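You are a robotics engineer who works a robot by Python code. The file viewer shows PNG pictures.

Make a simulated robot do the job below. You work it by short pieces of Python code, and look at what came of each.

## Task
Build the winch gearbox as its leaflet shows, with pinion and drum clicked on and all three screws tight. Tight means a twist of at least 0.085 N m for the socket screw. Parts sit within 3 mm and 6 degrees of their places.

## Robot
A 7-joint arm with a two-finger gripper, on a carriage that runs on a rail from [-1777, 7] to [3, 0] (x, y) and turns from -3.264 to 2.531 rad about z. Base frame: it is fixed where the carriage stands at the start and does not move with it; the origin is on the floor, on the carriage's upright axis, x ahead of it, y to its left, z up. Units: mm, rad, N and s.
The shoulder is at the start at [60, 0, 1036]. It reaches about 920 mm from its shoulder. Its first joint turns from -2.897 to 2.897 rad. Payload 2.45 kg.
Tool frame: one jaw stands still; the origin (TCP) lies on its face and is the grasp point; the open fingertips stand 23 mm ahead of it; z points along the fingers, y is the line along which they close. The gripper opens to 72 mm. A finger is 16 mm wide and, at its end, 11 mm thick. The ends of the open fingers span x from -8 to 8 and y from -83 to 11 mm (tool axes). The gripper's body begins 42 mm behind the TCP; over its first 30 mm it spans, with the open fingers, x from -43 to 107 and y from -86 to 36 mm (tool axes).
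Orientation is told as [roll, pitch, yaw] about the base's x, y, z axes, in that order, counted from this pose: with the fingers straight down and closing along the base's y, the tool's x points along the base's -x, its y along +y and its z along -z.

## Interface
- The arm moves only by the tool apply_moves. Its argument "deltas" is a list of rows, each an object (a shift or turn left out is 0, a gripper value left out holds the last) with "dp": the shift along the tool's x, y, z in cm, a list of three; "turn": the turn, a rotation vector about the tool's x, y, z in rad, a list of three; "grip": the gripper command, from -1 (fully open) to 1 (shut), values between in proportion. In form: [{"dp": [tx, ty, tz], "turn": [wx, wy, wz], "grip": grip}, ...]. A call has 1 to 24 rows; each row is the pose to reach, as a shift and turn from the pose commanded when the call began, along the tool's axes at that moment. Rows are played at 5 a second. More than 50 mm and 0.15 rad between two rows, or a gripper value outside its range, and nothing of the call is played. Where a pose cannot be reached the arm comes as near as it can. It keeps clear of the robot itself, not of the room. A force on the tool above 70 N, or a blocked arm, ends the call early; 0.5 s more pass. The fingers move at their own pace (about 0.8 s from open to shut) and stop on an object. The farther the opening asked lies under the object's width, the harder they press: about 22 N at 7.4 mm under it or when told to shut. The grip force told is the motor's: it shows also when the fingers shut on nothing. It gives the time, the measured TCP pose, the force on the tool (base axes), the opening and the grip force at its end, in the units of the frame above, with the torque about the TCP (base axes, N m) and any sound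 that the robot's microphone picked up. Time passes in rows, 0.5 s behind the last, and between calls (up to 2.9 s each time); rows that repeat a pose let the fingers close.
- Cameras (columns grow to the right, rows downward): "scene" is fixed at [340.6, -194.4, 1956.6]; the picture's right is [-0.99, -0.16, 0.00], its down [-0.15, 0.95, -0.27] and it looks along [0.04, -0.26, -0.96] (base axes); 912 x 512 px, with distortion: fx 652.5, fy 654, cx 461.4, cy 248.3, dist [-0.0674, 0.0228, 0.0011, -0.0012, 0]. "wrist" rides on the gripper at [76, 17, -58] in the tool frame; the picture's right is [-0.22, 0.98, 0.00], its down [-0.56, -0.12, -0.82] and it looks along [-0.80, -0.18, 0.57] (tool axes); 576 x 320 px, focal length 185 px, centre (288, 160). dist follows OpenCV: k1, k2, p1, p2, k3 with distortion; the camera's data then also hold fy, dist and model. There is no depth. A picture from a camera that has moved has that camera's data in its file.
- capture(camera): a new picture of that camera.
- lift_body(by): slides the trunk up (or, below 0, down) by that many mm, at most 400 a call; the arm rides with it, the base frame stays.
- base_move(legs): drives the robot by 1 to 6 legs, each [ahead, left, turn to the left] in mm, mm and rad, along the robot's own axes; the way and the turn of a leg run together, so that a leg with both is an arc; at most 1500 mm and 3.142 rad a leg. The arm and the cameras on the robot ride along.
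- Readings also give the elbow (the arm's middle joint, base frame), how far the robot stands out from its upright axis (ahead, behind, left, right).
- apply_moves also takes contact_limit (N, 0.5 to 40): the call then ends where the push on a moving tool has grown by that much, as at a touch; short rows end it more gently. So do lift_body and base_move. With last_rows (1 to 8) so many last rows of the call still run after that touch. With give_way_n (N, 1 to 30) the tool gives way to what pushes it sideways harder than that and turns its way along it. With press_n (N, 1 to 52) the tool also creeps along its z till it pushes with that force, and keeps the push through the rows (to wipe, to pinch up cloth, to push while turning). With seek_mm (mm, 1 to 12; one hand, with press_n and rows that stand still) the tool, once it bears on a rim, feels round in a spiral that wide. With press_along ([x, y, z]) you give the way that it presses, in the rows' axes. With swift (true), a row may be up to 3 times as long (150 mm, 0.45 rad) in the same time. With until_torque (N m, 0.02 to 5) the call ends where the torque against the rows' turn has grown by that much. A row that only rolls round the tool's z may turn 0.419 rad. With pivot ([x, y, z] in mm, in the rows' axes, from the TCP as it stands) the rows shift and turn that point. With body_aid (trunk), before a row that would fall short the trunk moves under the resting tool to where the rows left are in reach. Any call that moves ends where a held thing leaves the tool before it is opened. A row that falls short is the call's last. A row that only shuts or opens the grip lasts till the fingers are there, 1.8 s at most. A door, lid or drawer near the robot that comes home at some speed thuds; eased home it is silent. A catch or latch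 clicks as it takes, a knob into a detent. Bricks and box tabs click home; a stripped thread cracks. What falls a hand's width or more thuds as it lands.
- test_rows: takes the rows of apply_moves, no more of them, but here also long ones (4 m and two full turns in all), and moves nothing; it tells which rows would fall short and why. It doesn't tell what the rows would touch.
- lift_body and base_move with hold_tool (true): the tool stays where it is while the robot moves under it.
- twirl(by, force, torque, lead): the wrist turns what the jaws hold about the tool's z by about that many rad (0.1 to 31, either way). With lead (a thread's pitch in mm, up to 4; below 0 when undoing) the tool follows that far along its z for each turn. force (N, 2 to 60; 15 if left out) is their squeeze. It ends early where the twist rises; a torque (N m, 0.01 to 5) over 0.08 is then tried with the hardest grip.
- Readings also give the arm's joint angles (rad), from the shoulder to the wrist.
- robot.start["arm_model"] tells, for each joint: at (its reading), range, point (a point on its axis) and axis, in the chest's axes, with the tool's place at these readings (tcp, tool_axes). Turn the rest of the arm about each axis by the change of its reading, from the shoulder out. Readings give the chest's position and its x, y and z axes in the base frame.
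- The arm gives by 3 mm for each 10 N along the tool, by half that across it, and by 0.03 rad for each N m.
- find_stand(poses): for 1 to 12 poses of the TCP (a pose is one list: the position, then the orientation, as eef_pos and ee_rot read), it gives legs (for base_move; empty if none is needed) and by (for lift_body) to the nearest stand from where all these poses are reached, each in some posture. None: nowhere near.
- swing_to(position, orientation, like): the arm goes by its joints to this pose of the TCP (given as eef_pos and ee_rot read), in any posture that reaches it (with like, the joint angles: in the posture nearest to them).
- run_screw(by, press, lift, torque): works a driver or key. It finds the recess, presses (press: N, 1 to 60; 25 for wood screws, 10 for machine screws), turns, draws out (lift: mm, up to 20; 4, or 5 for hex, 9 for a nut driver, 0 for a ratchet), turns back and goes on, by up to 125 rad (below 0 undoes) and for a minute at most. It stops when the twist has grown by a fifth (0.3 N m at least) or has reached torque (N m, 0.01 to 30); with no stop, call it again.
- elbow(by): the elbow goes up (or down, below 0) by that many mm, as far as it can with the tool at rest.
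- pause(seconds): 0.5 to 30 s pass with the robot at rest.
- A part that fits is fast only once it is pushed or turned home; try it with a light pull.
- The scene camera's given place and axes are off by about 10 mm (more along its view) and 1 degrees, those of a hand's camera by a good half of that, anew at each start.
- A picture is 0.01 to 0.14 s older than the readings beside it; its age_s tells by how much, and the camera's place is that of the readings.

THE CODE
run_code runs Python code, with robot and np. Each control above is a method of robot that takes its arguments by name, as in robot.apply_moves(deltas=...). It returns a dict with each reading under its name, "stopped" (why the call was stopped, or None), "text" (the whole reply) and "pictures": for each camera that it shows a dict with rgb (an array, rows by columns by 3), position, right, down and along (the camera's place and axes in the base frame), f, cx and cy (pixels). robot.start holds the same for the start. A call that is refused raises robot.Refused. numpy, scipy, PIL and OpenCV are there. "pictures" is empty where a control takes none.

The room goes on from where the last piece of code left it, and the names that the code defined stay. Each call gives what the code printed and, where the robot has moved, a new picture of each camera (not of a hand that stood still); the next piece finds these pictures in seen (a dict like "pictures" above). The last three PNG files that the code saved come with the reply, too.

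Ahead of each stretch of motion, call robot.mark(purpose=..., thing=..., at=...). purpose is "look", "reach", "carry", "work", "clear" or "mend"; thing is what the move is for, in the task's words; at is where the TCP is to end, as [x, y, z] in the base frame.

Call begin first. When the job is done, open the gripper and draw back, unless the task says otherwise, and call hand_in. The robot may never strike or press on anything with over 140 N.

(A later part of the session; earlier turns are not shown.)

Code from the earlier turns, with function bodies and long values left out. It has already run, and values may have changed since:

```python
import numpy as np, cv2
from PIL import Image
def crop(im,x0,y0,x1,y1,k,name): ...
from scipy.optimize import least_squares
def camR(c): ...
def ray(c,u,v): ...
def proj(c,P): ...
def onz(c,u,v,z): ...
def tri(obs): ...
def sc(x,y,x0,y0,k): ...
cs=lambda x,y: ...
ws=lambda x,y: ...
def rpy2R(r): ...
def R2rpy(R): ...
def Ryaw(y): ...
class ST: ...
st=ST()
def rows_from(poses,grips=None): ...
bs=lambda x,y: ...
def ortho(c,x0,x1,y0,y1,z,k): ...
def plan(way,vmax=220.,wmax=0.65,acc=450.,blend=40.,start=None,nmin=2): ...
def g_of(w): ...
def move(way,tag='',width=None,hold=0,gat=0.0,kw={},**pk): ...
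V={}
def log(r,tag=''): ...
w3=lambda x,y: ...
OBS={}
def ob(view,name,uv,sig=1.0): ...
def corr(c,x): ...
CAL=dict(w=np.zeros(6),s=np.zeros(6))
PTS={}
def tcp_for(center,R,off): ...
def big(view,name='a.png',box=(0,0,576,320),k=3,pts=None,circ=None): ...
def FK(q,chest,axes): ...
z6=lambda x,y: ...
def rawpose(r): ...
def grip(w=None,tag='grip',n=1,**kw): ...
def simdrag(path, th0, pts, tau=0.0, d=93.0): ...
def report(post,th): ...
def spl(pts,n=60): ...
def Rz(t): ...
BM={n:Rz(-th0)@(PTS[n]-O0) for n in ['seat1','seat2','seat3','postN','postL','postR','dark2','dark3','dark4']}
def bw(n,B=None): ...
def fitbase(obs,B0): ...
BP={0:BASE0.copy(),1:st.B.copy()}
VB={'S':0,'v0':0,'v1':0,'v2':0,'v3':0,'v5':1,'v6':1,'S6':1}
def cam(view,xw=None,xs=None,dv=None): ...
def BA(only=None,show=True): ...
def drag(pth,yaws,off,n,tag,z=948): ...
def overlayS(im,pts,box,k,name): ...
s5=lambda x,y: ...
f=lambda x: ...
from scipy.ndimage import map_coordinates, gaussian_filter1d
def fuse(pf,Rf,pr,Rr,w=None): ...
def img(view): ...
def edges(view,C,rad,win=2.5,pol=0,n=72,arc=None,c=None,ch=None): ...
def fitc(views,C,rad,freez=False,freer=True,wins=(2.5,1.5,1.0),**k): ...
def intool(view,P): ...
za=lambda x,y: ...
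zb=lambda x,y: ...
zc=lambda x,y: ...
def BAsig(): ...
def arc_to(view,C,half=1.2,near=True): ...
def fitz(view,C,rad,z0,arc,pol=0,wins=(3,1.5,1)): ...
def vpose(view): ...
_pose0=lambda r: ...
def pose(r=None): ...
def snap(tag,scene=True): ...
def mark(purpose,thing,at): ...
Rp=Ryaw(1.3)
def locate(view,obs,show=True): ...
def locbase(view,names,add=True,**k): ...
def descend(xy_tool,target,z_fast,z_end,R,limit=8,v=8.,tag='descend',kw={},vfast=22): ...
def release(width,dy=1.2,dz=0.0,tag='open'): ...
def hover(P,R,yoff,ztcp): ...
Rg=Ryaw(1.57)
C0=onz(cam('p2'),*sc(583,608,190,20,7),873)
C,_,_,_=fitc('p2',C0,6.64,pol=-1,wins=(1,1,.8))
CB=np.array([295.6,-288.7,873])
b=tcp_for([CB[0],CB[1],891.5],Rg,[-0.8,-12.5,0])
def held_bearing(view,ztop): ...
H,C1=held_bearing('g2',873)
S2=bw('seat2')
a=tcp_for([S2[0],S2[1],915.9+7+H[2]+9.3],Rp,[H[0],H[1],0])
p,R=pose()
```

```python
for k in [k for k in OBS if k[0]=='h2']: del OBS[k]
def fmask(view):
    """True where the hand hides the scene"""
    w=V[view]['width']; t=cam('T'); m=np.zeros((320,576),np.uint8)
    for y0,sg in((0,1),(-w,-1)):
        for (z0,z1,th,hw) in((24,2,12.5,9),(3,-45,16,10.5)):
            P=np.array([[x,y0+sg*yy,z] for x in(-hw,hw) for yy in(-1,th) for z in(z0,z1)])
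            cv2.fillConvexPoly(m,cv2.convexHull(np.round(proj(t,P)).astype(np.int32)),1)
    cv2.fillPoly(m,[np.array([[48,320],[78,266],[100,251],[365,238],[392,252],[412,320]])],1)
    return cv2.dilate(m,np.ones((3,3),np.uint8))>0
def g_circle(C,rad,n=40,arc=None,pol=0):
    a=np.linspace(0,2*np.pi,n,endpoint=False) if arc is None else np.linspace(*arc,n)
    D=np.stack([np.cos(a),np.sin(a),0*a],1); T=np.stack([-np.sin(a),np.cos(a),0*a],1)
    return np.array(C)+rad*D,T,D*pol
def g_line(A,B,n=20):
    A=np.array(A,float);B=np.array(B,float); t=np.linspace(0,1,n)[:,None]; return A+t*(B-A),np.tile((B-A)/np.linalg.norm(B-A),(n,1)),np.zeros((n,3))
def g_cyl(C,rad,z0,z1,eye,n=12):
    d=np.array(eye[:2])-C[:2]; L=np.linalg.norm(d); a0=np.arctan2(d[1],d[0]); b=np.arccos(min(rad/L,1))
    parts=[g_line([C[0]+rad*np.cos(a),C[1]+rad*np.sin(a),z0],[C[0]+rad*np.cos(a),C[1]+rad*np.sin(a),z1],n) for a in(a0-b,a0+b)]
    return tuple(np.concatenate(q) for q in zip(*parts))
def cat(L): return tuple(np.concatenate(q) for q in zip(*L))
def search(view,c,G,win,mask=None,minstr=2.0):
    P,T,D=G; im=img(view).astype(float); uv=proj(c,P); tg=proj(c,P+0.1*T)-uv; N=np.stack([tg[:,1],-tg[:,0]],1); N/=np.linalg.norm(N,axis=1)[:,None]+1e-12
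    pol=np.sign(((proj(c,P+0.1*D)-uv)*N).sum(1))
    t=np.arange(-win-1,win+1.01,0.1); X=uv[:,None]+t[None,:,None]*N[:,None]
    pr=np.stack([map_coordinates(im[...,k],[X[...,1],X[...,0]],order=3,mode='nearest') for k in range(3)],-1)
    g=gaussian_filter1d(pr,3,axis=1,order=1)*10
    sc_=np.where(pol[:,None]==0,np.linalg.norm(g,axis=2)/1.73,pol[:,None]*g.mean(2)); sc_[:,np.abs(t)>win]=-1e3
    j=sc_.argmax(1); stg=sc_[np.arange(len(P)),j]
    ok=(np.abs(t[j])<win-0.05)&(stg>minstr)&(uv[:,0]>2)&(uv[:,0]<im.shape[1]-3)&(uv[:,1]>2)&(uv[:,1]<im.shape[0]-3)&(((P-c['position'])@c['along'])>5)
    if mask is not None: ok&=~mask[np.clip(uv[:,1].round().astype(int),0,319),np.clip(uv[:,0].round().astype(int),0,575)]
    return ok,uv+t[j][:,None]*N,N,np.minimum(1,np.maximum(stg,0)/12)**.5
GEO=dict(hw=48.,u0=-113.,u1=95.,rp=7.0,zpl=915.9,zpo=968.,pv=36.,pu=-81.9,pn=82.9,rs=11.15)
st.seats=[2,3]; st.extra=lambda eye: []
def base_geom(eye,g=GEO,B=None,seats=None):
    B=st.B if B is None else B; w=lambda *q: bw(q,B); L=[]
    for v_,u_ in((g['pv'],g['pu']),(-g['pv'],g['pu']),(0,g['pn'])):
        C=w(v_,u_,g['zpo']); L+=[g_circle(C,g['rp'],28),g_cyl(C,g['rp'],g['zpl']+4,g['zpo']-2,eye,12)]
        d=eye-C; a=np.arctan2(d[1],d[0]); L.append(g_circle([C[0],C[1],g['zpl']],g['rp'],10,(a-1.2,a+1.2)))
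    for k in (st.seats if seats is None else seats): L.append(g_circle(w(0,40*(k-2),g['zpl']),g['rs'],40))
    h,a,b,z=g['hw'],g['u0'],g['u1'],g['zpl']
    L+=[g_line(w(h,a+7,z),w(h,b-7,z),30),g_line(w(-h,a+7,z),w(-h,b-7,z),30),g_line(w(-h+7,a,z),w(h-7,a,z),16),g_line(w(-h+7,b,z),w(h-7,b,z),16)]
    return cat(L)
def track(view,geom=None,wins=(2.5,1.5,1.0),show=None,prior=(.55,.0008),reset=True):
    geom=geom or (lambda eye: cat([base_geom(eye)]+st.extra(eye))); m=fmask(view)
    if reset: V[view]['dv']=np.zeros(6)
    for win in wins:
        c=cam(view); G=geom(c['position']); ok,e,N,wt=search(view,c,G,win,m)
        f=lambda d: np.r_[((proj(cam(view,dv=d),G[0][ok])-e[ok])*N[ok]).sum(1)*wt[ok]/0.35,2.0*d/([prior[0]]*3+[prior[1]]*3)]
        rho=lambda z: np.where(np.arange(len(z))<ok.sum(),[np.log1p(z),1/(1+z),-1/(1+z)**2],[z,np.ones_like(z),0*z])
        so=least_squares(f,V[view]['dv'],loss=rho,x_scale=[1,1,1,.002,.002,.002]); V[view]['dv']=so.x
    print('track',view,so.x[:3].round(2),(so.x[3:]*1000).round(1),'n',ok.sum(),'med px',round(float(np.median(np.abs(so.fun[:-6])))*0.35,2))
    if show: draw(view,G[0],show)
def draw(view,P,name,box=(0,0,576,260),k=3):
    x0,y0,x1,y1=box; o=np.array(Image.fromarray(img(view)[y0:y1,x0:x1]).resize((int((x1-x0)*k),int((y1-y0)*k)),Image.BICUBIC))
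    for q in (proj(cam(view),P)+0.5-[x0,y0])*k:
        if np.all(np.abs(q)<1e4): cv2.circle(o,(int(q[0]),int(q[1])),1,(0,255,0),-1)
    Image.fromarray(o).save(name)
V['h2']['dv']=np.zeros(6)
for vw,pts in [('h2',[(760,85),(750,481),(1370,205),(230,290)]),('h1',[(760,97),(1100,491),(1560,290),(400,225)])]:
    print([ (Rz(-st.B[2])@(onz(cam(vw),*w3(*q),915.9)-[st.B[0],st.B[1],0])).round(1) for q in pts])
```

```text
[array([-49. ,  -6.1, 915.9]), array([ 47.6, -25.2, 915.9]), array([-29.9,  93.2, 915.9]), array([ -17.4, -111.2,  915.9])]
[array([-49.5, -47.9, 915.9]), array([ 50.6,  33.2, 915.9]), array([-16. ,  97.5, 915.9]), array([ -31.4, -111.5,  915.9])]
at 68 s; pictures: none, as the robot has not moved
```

```python
GEO.update(hw=49.,u0=-111.5,u1=95.)
SE={'h1':[2,3],'i1':[2,3],'h2':[3],'v14':[1,2,3],'v15':[1,3],'v3':[1,2,3],'v6':[1,2,3],'v13':[1,2]}; VB['v13']=2
def joint(views,wins=(3,2,1.2,1.0)):
    keys=list(GEO); bk=sorted({VB[v] for v in views}); w0=CAL['w'].copy()
    x=np.r_[[GEO[k] for k in keys],w0,np.concatenate([BP[k] for k in bk]),np.zeros(6*len(views))]; o1=len(keys); o2=o1+6; o3=o2+3*len(bk)
    def parts(x,i,v):
        c=cam(v,x[o1:o2],dv=x[o3+6*i:o3+6*i+6]); j=bk.index(VB[v]); return c,base_geom(c['position'],dict(zip(keys,x[:o1])),x[o2+3*j:o2+3*j+3],SE[v])
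    for win in wins:
        E=[search(v,*parts(x,i,v),win,fmask(v)) for i,v in enumerate(views)]; n=sum(e[0].sum() for e in E)
        def f(x):
            out=[]
            for i,v in enumerate(views):
                c,G=parts(x,i,v); ok,e,N,wt=E[i]; out.append(((proj(c,G[0][ok])-e[ok])*N[ok]).sum(1)*wt[ok]/0.35)
            return np.concatenate(out+[2*(x[o3:].reshape(-1,6)/[.55,.55,.55,.0008,.0008,.0008]).ravel(),2*(x[o1:o2]-w0)/[.25,.45,.5,.0012,.0012,.0012]])
        rho=lambda z: np.where(np.arange(len(z))<n,[np.log1p(z),1/(1+z),-1/(1+z)**2],[z,np.ones_like(z),0*z])
        so=least_squares(f,x,loss=rho,x_scale='jac',max_nfev=15); x=so.x
    return dict(zip(keys,x[:o1])),x[o1:o2],{k:x[o2+3*j:o2+3*j+3] for j,k in enumerate(bk)},x[o3:].reshape(-1,6),np.median(np.abs(so.fun[:n]))*0.35
views=['h1','i1','h2','v14','v15','v3','v6']
g,wc,bp,dvs,e=joint(views); print({k:round(v,2) for k,v in g.items()}); print(wc,CAL['w']); print(bp,BP); print(dvs*[1,1,1,1e3,1e3,1e3],e)
```

```text
{'hw': np.float64(49.95), 'u0': np.float64(-112.44), 'u1': np.float64(96.05), 'rp': np.float64(6.89), 'zpl': np.float64(915.03), 'zpo': np.float64(967.38), 'pv': np.float64(35.99), 'pu': np.float64(-82.34), 'pn': np.float64(83.14), 'rs': np.float64(11.15)}
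[-4.484 -3.996  1.761 -0.001 -0.006 -0.002] [-4.485 -3.982  1.79   0.001 -0.006 -0.003]
{0: array([ 686.041, -432.095,   -0.032]), 1: array([ 686.835, -390.274,   -0.08 ]), 2: array([ 574.696, -357.3  ,    1.097])} {0: array([ 685.885, -431.185,   -0.029]), 1: array([ 686.518, -390.504,   -0.082]), 2: array([ 574.142, -357.88 ,    1.097])}
[[ 0.158  0.105 -0.181 -0.506 -0.224 -0.119]
 [ 0.322  0.034  0.382 -0.45  -0.771  0.578]
 [ 0.091 -0.427  0.879  0.003  0.421 -0.504]
 [-0.06   0.053 -0.458  0.184  0.257 -0.133]
 [-0.51   0.235  0.071 -0.421 -0.183  0.259]
 [ 0.    -0.    -0.735  0.441  0.034 -0.   ]
 [-0.    -0.     0.042 -0.455  0.149 -0.   ]] 0.20755935101830708
at 68 s; pictures: none, as the robot has not moved
```

```python
GEO.update(g); CAL['w']=wc; BP.update(bp); st.B=BP[2]
ZP=GEO['zpl']
for k in (1,2,3): BM['seat%d'%k]=np.array([0,40.*(k-2),ZP])
BM['postL']=np.array([GEO['pv'],GEO['pu'],GEO['zpo']]);BM['postR']=np.array([-GEO['pv'],GEO['pu'],GEO['zpo']]);BM['postN']=np.array([0,GEO['pn'],GEO['zpo']])
st.seats=[3]; track('h2',show='a.png')
H,C1=held_bearing('g2',873); print('seat in tool',intool('h2',bw('seat2')))
C,rr,e,m=fitc('h2',bw([0,-40,ZP+6.3]),6.7,pol=-1,wins=(2,1,1)); print('brg1 vs seat1',C-bw('seat1'),rr)
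p,R=pose()
r=descend([0.5,-10.7],bw('seat2'),p[2]-9,p[2]-17.5,Rp)
v=snap('i2',False); track('i2',show='b.png'); print(pose()[0],intool('i2',bw('seat2')))
```

```text
track h2 [ 0.09 -0.43  0.88] [ 0.   0.4 -0.5] n 270 med px 0.2
held [  1.03 -10.62  18.62] 6.73 0.09 [  1.14 -10.66  18.62] 9.03 0.1
seat in tool [ -0.412 -11.802  39.111]
brg1 vs seat1 [1.271 0.055 6.3  ] 6.638883677349062
descend t=70.0 p=[565.7, -355.3, 943.3] rot=[-0.008, 0.001, 1.301] F=[-1.6, 2.0, 1.5] T=[0.06, 0.02, 0.01] w=20.7 g=22.3 stop=stopped in row 7: the force on the tool changed by as much as was asked; the commanded pose now lies on the row's line, as far along as the tool got stopped in row 7: the force on the tool changed by as much as was asked; the commanded pose now lies on the row's line, as far along as the tool got
track i2 [0.   0.07 0.07] [-0.3  0.1  0.1] n 257 med px 0.2
[ 565.769 -353.234  942.831] [ 1.506 -9.459 27.886]
at 70 s; pictures: scene, wrist, a.png, b.png
```

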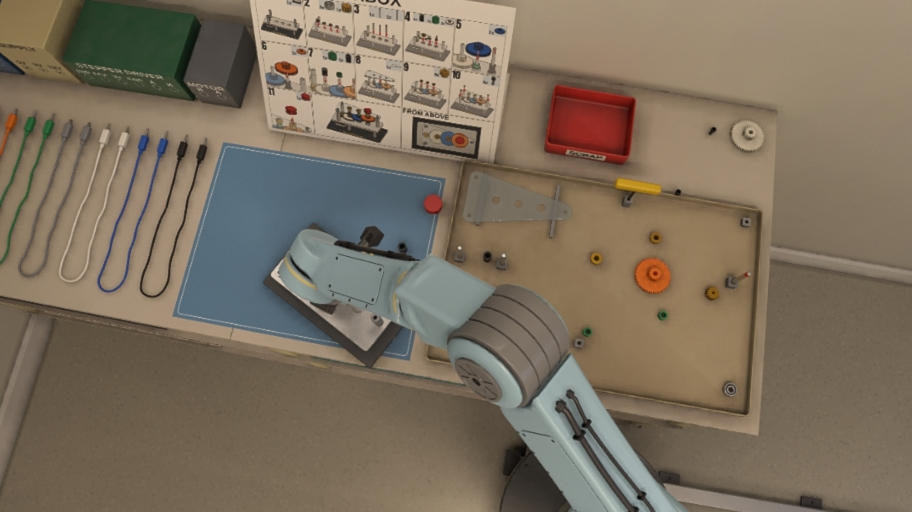

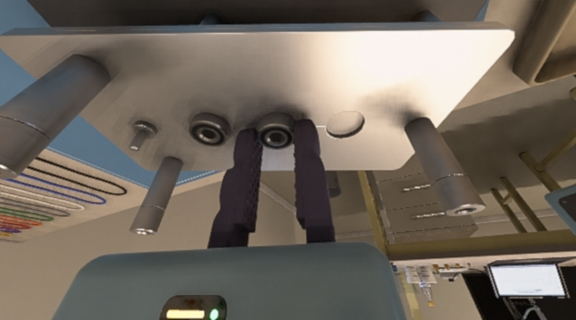

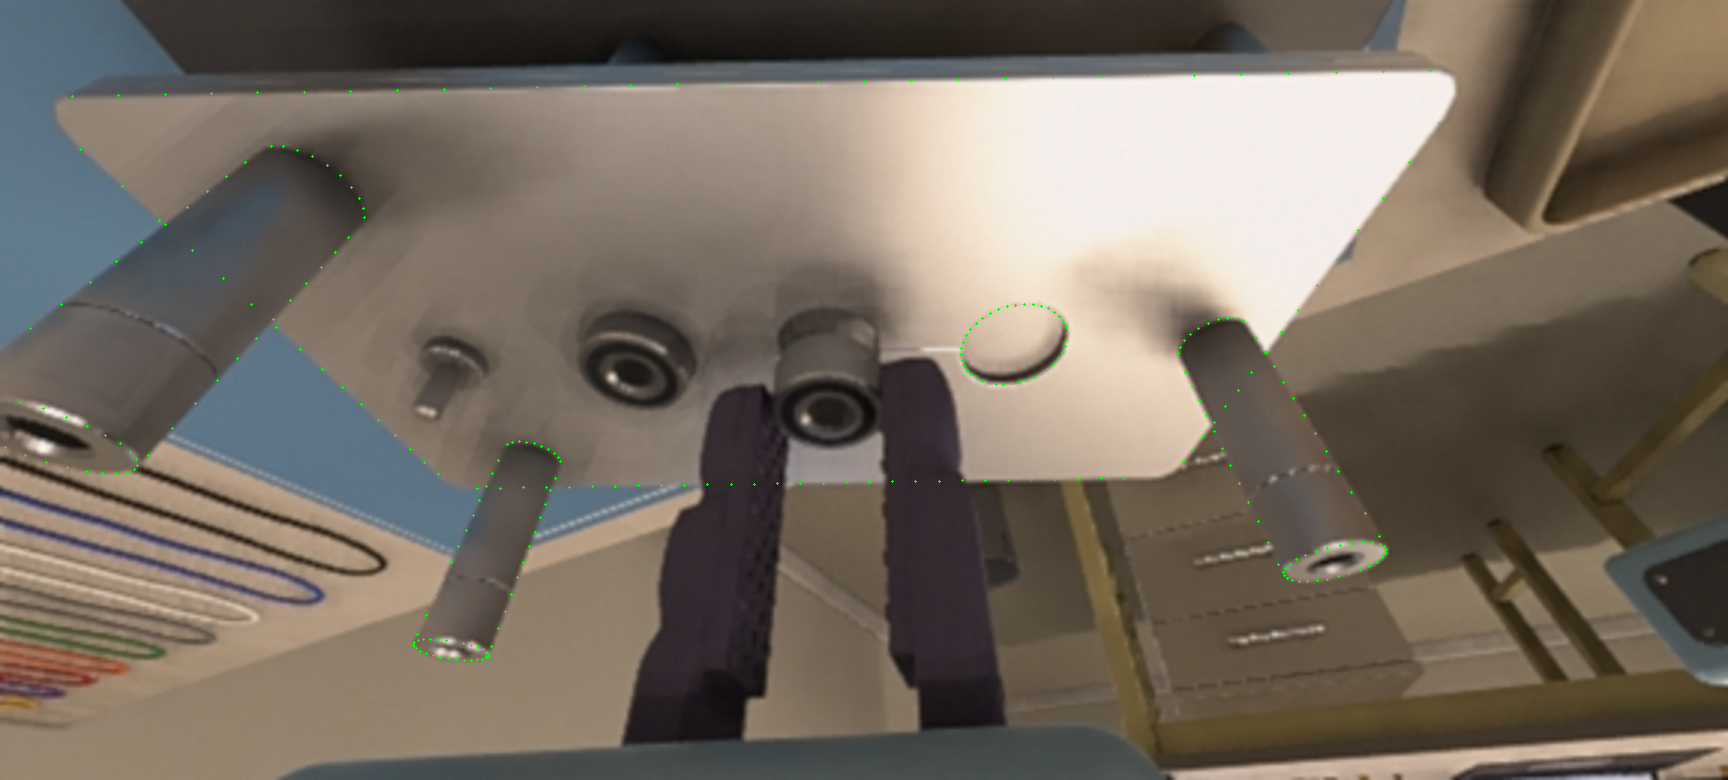

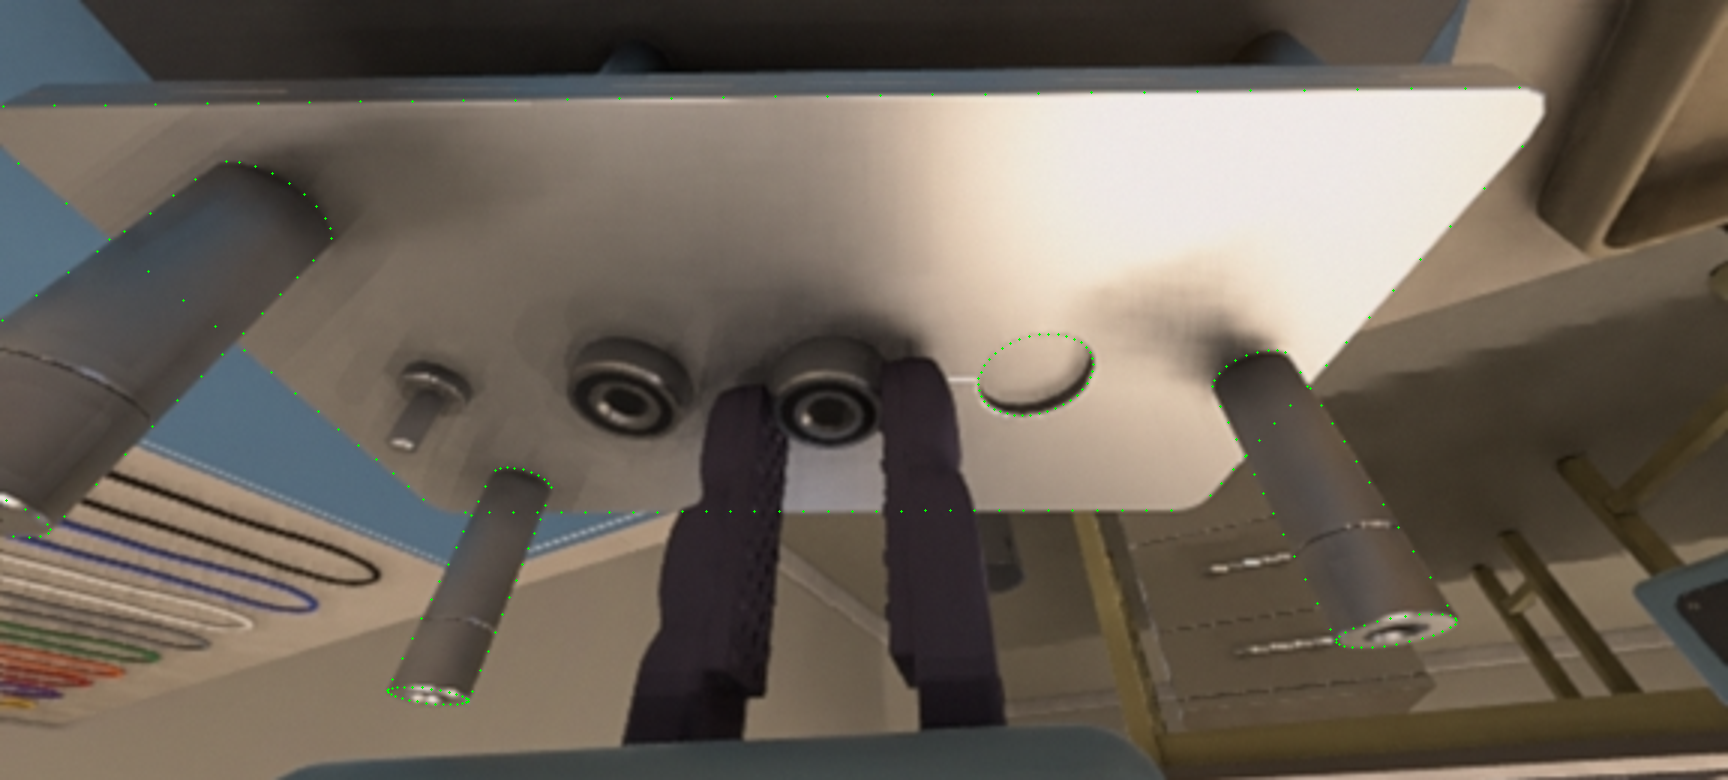

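```python
mark('work','bearing',pose()[0]-[0,0,3])
rows=[{'dp':[0.03,0.05,0]},{'dp':[0.06,0.1,0]},{'dp':[0.07,0.13,0]},{'dp':[0.07,0.13,0]},{'dp':[0.07,0.13,0]}]
r=log(robot.apply_moves(deltas=rows,press_n=6),'slide')
v=snap('i2b',False); track('i2b'); print(pose()[0],intool('i2b',bw('seat2')))
big('i2b','a.png',(170,80,390,170),7,circ=[(bw([0,-40,ZP]),11),(bw([0,-40,ZP+6.3]),11),(bw([0,0,ZP]),11),(bw([0,0,ZP+6.3]),11)])
```

```text
slide t=71.1 p=[565.3, -355.2, 942.8] rot=[-0.012, 0.001, 1.302] F=[-0.4, 4.1, 5.4] T=[0.0, -0.1, 0.07] w=20.7 g=22.0 stop=None mean force: [-0.6, 3.31, 5.72]
track i2b [-0.05  0.09 -0.66] [-0.2  0.   0.2] n 257 med px 0.25
[ 565.332 -353.136  942.436] [ 1.491 -9.793 27.536]
at 71 s; pictures: scene, wrist, a.png
```

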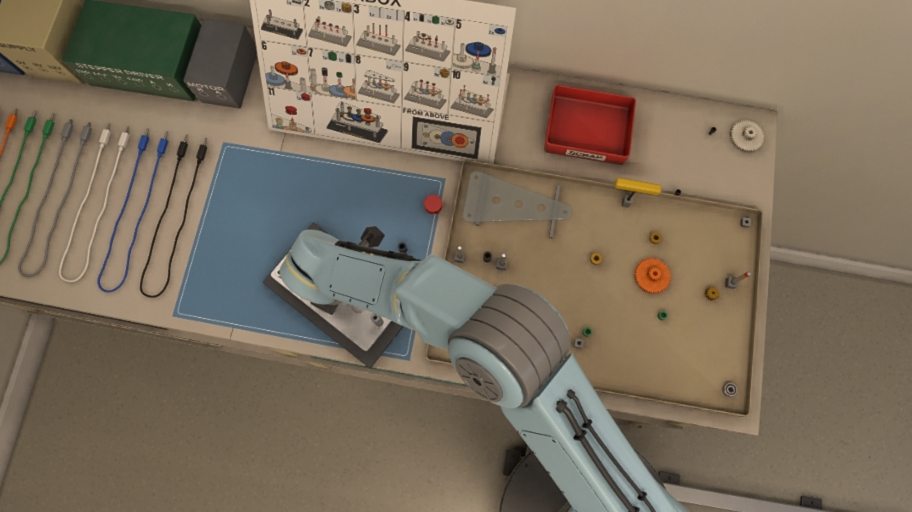

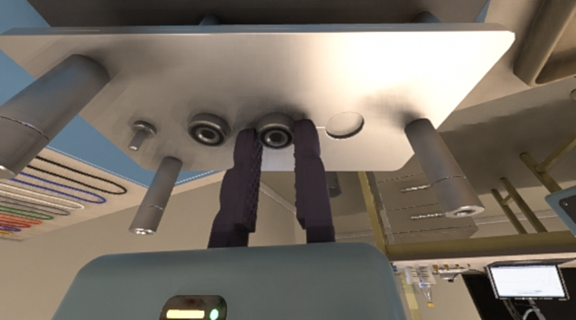

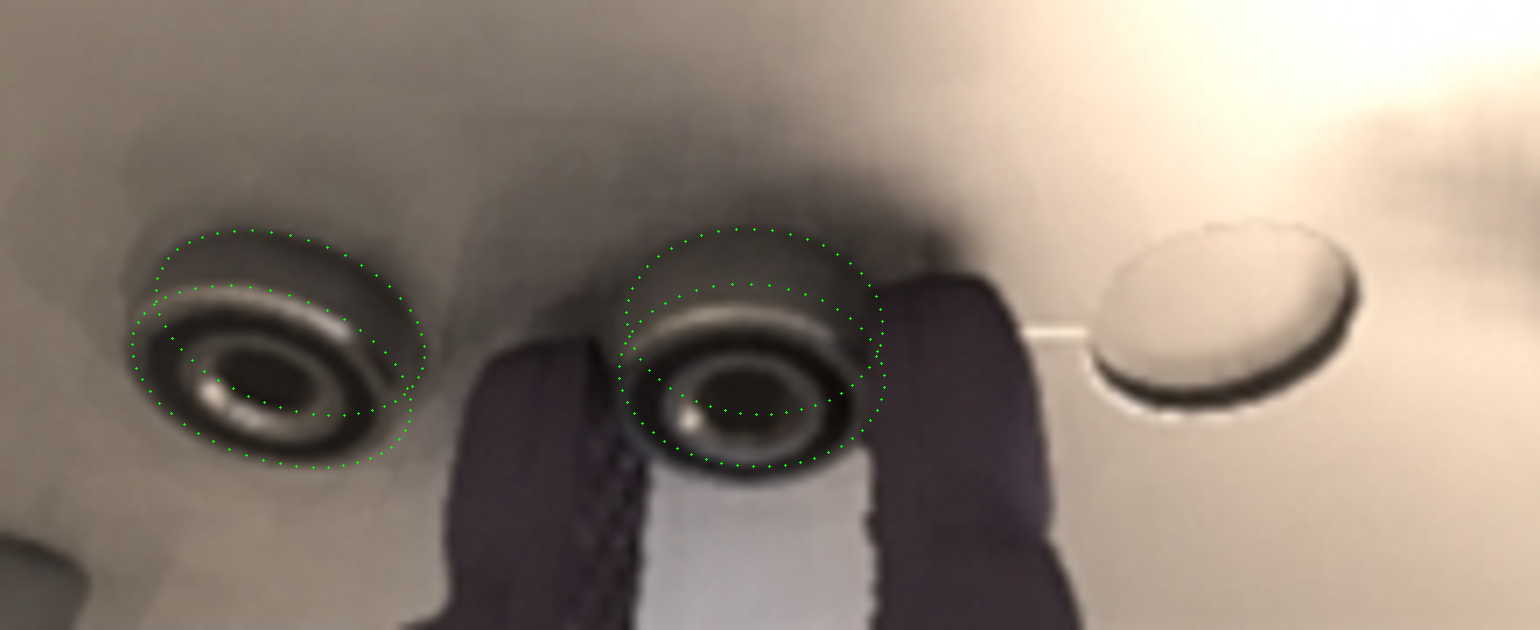

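```python
r=log(robot.apply_moves(deltas=[{'dp':[0,0,0]}]*8,press_n=10,give_way_n=1),'give')
v=snap('i2c',False); track('i2c'); print(pose()[0],intool('i2c',bw('seat2')))
big('i2c','a.png',(170,80,390,170),7,circ=[(bw([0,-40,ZP]),11),(bw([0,-40,ZP+6.3]),11),(bw([0,0,ZP]),11),(bw([0,0,ZP+6.3]),11)])
```

```text
give t=72.9 p=[565.3, -353.3, 939.7] rot=[-0.014, 0.003, 1.302] F=[1.3, 0.4, 8.1] T=[0.02, -0.04, 0.01] w=20.7 g=22.2 stop=None mean force: [-0.74, 1.12, 7.52]
track i2c [ 0.1  -0.15  0.1 ] [-0.2 -0.1  0.1] n 250 med px 0.23
[ 565.091 -353.008  939.739] [  1.508 -10.072  24.855]
at 73 s; pictures: scene, wrist, a.png
```

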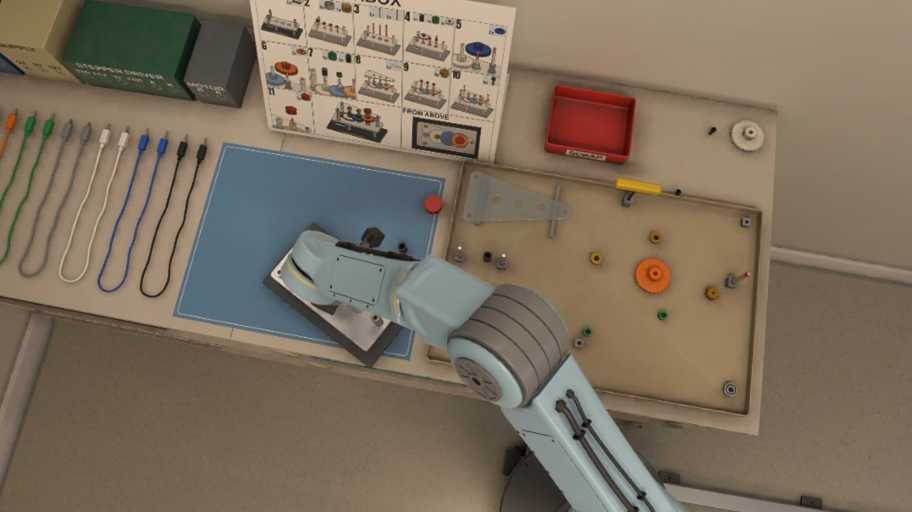

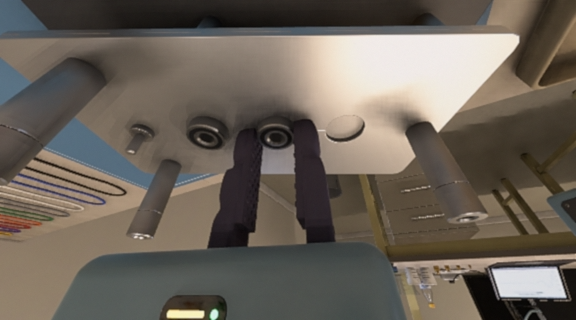

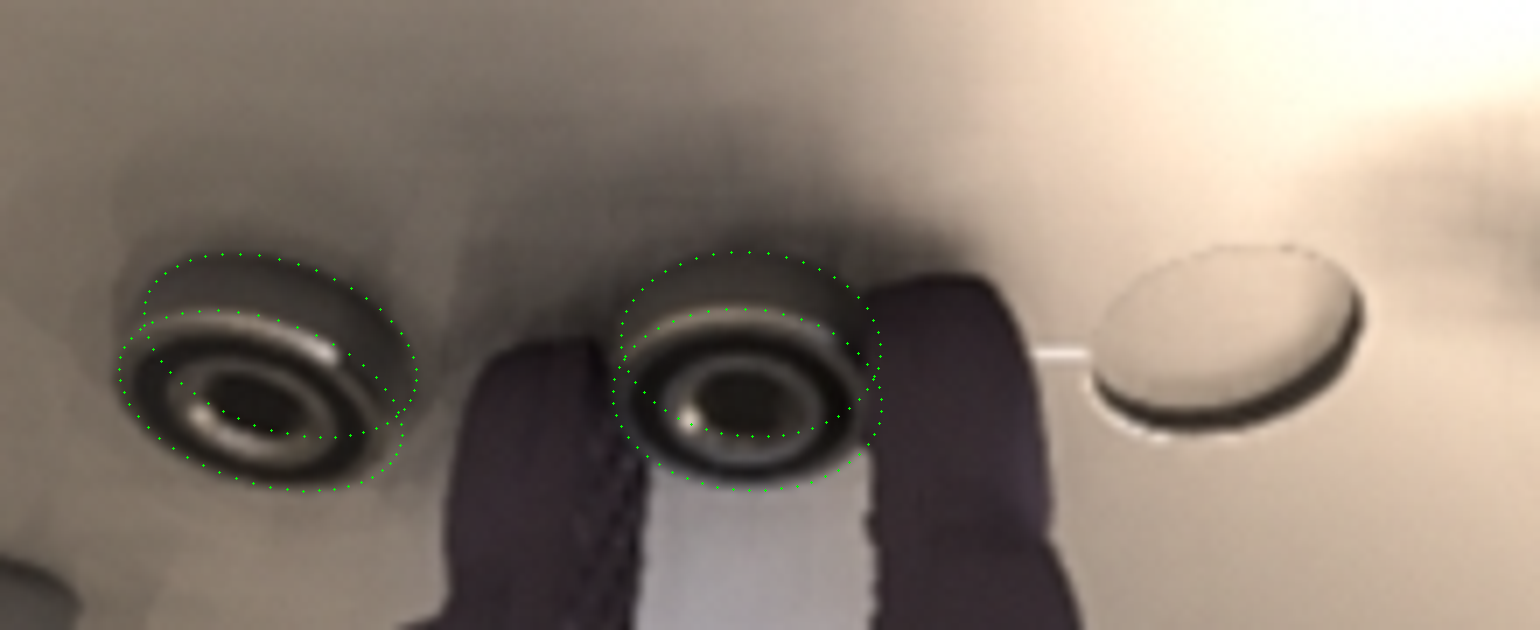

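```python
p,R=pose(); mark('clear','bearing',p+[0,0,60])
r=release(31,dz=3.5)
Rg=Ryaw(0.2); CA=PTS['brgA'].copy(); a=hover(CA,Rg,-14,925)
p,R=pose()
way=[(p+[0,0,70],Rp),(np.array([250,-370,1010]),Ryaw(0.9)),(a+[60,-30,70],Ryaw(0.35)),(a,Rg)]
ps=plan(way,blend=50); print(len(ps),robot.test_rows(deltas=rows_from(ps[:24]))['text'])
```

```text
open t=73.7 p=[564.2, -352.6, 940.3] rot=[-0.002, 0.001, 1.302] F=[1.1, -0.3, 2.0] T=[-0.01, 0.0, 0.0] w=30.7 g=0.0 stop=None 
20 every row is in reach
at 74 s; pictures: scene, wrist
```

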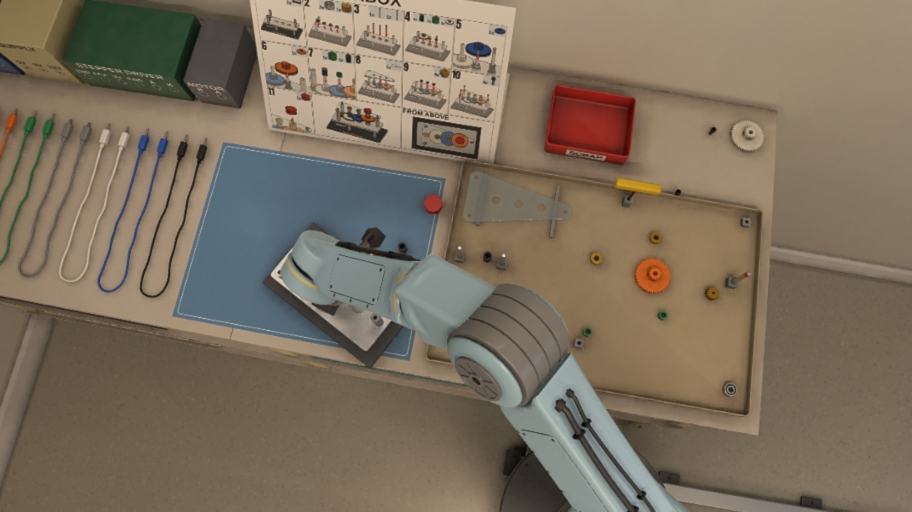

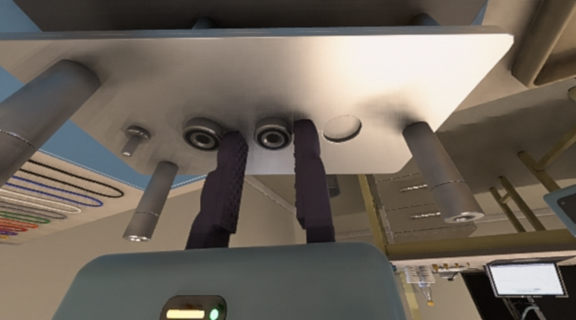

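```python
mark('reach','bearing',hover(CA,Rg,-12.3,891))
r=move(way,'over brgA',hold=1,blend=50); print(r['joint angles'])
v=snap('p3'); 
def see_bearing(view,C,z=873):
    C1,r1,e1,_=fitc(view,np.array([C[0],C[1],z]),7.8+1.1,pol=1,wins=(3,2,1)); C2,r2,e2,_=fitc(view,C1,6.7,pol=-1,wins=(1,1,1)); print(C1,r1,e1,C2,r2,e2); return C2
big('p3','a.png',circ=[(CA,11)]); crop(v['s']['rgb'],250,210,440,380,6,'c.png')
CA=see_bearing('p3',CA)
```

```text
over brgA t=78.1 p=[-87.3, -300.5, 924.9] rot=[-0.003, 0.0, 0.194] F=[0.6, -0.2, 0.0] T=[-0.01, 0.01, 0.0] w=30.7 g=0.1 stop=None 
[1.504, 0.548, 0.044, 2.538, -0.361, 0.068, -1.915]
[ -84.14  -313.437  873.   ] 8.913612441705734 0.09161157954147194 [ -84.09  -313.548  873.   ] 6.795052703574991 0.09306719827775925
at 78 s; pictures: scene, wrist, a.png, c.png
```

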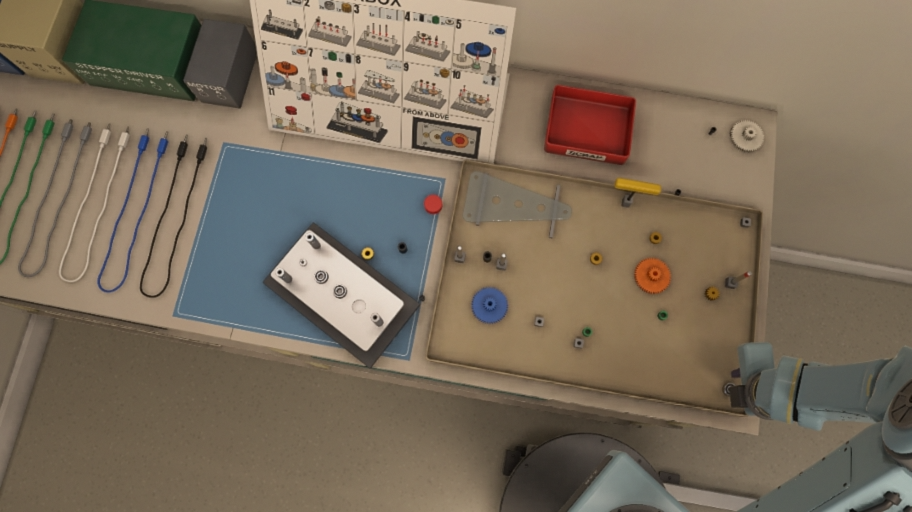

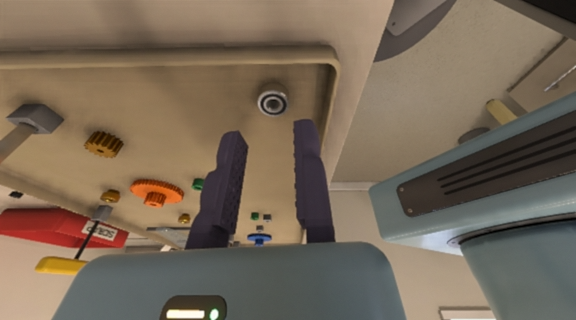

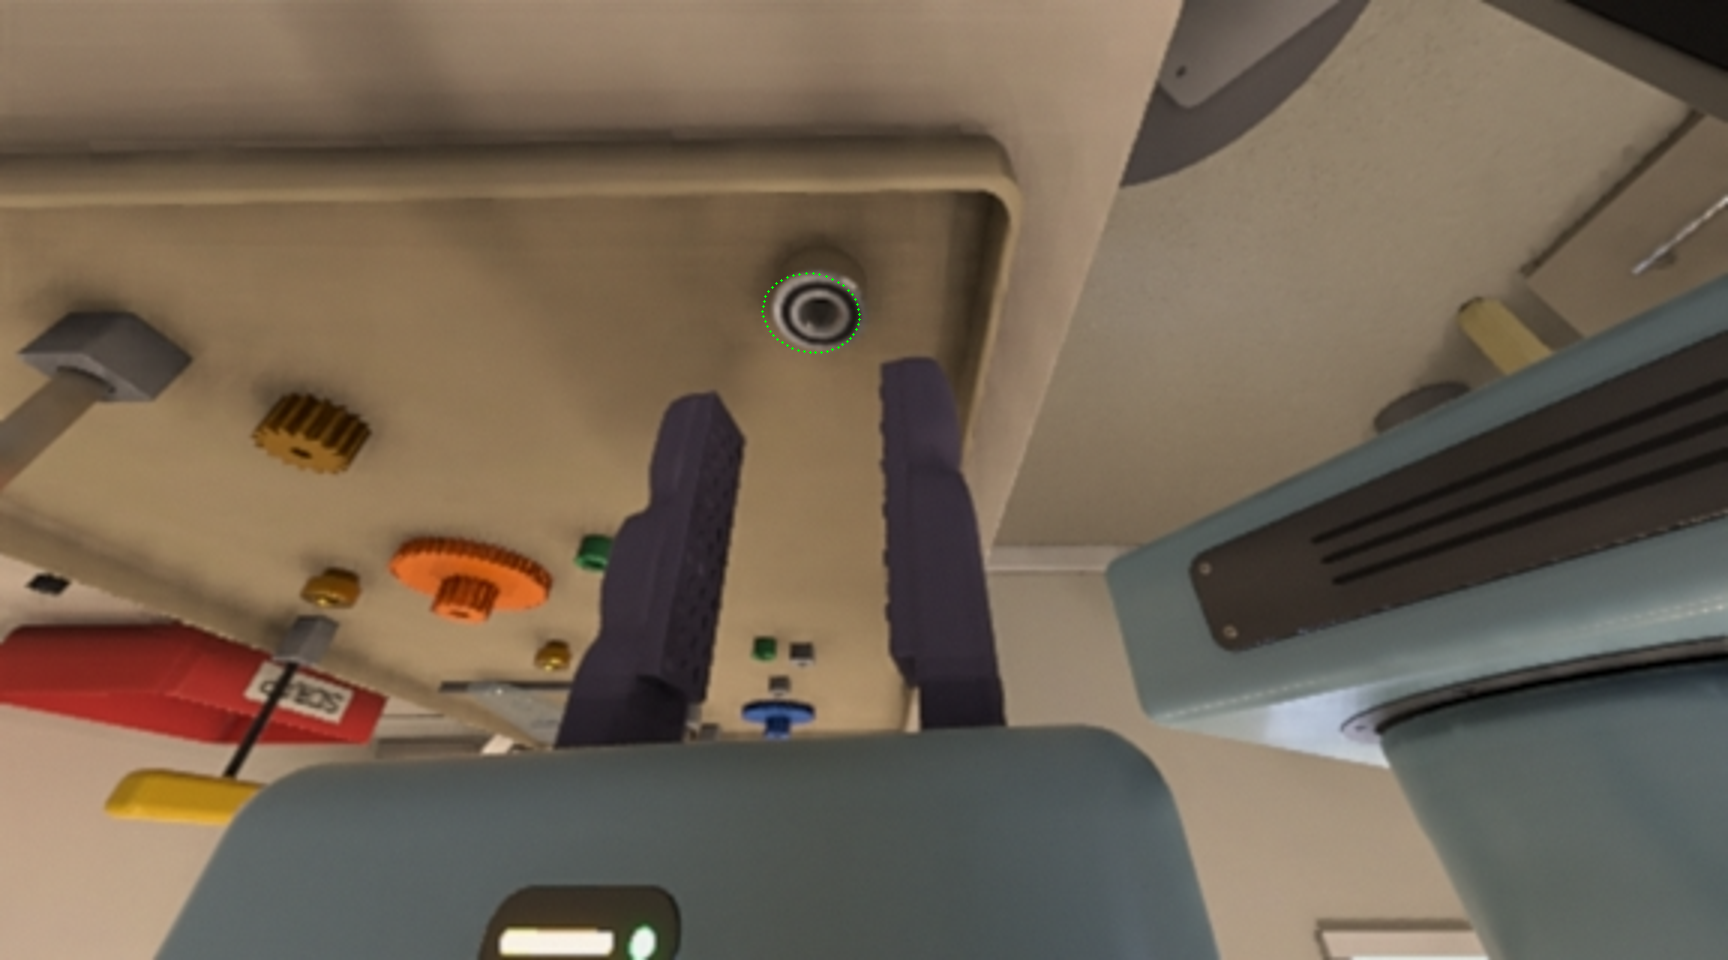

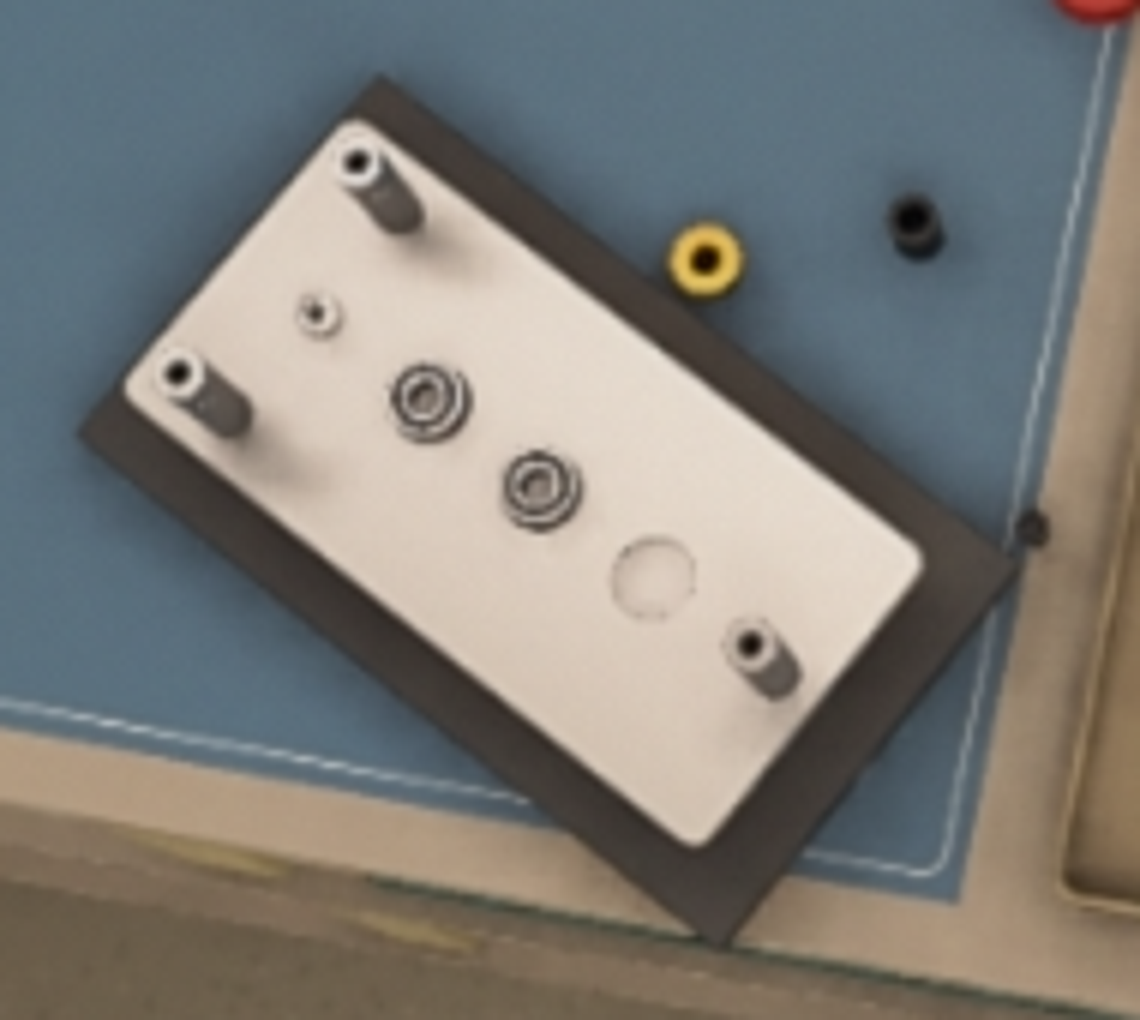

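```python
b=tcp_for([CA[0],CA[1],891.5],Rg,[0,-12.5,0])
print(robot.test_rows(deltas=rows_from([(b,Rg)]))['text'])
r=move([(b,Rg)],'down',vmax=60)
r=grip()
v=snap('g3',False)
H,C1=held_bearing('g3',873)
S3=bw('seat3'); a=tcp_for([S3[0],S3[1],ZP+5+H[2]+9.3],Rp,[H[0]+.5,H[1]+.5,0]); mark('carry','bearing',a-[0,0,8])
p,R=pose()
r=move([(p+[15,-15,80],Rg),(np.array([250,-380,1010]),Ryaw(0.9)),(a+[0,-5,68],Rp),(a,Rp)],'over seat3',hold=1,blend=35)
v=snap('h3',False); st.seats=[]; track('h3',show='b.png'); print('seat in tool',intool('h3',S3))
```

```text
every row is in reach
down t=79.4 p=[-87.2, -299.7, 890.8] rot=[-0.003, 0.0, 0.196] F=[-0.6, 0.2, 1.2] T=[0.0, 0.02, 0.01] w=30.7 g=0.1 stop=None 
grip t=79.9 p=[-87.1, -299.7, 890.9] rot=[-0.003, 0.0, 0.196] F=[-0.3, -0.2, -0.1] T=[-0.01, -0.02, 0.01] w=20.7 g=21.8 stop=None mean force: [0.13, -0.32, 0.09]
held [  0.92 -10.95  18.08] 6.72 0.09 [  0.85 -10.85  18.08] 9.16 0.18
over seat3 t=84.3 p=[531.1, -335.2, 944.9] rot=[0.007, -0.004, 1.304] F=[0.3, -0.4, -0.2] T=[0.02, 0.06, -0.02] w=20.7 g=21.9 stop=None 
track h3 [ 0.36 -0.92  0.58] [-0.3 -0.4  0.3] n 189 med px 0.17
seat in tool [ 1.497 -8.682 30.012]
at 84 s; pictures: scene, wrist, b.png
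```

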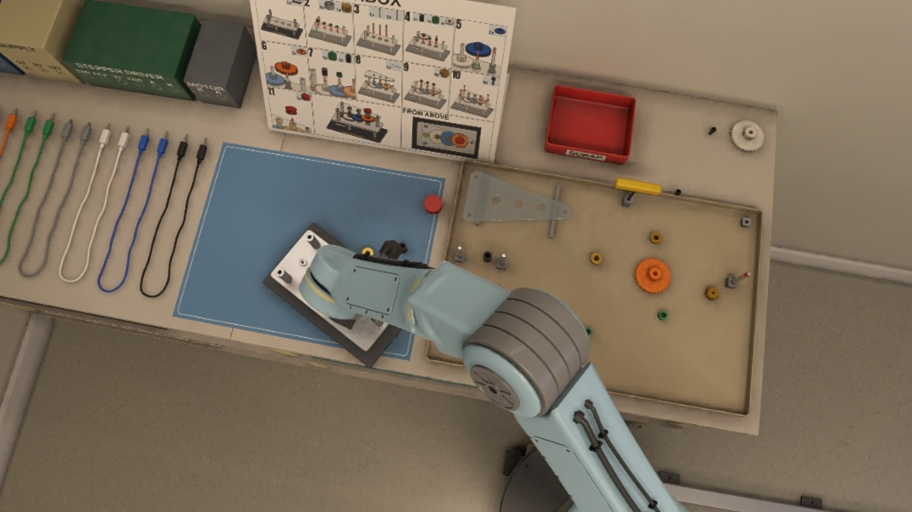

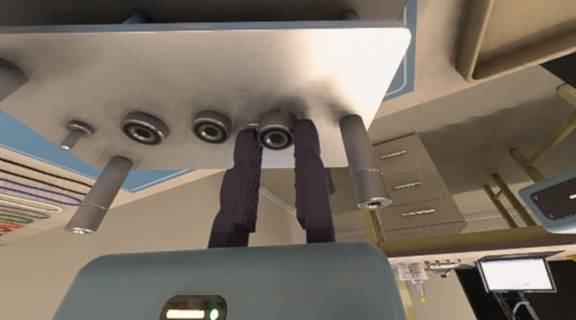

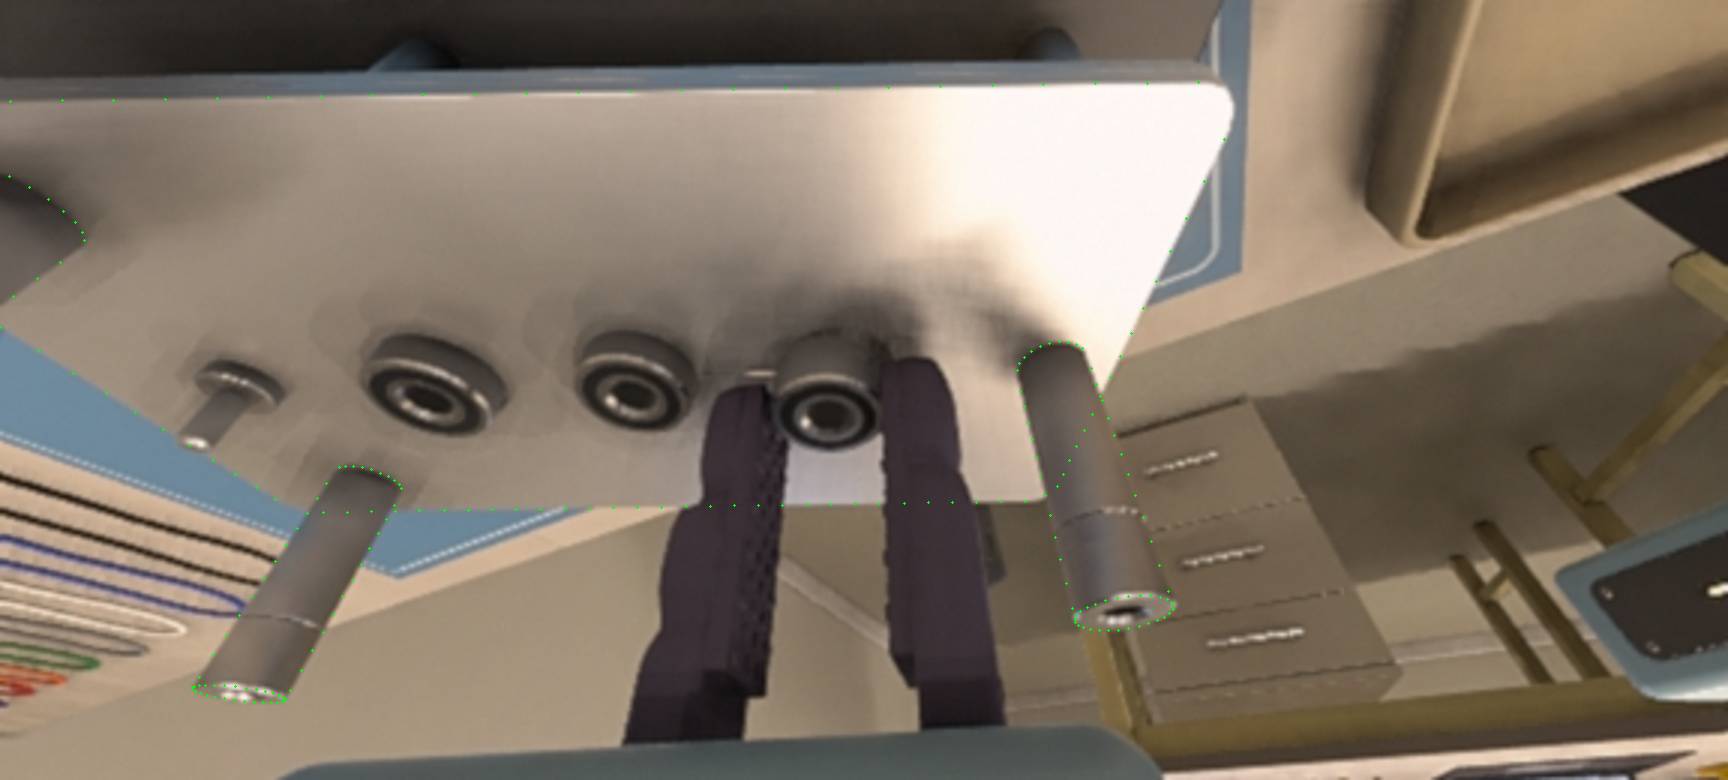

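```python
def align(xy_tool,target,ztcp,R,n=2,tag='align'):
    p,R0_=pose(); a=tcp_for([target[0],target[1],ztcp],R,[xy_tool[0],xy_tool[1],0])
    ps=[(np.r_[a[:2],p[2]+(ztcp-p[2])*(i+1)/n],R) for i in range(n)]
    return log(robot.apply_moves(deltas=rows_from(ps)),tag)
def press(n=8,f=10,give=1,tag='press',**kw):
    if give: kw['give_way_n']=give
    return log(robot.apply_moves(deltas=[{'dp':[0,0,0]}]*n,press_n=f,**kw),tag)
p,R=pose()
r=align([1.4,-10.35],S3-[0,0,0],p[2]-1.2,Rp)
mark('work','bearing',p-[0,0,5.5])
r=press(8,10)
v=snap('i3',False); track('i3'); print(pose()[0],intool('i3',S3))
big('i3','a.png',(110,80,330,170),7,circ=[(bw([0,u,ZP+6.3]),11) for u in(-40,0,40)])
```

```text
align t=85.2 p=[529.7, -336.7, 943.3] rot=[-0.002, 0.003, 1.297] F=[0.6, 0.1, -0.6] T=[-0.01, -0.01, -0.02] w=20.7 g=21.4 stop=None 
press t=86.9 p=[527.9, -334.9, 939.3] rot=[-0.002, 0.003, 1.297] F=[-1.1, -0.2, 8.6] T=[0.06, 0.07, 0.02] w=20.7 g=21.6 stop=None mean force: [-0.29, 0.33, 7.31]
track i3 [ 0.45 -0.05 -0.04] [-0.3 -0.3  0.8] n 184 med px 0.2
[ 529.32  -334.615  939.245] [  1.591 -10.578  24.239]
at 87 s; pictures: scene, wrist, a.png
```

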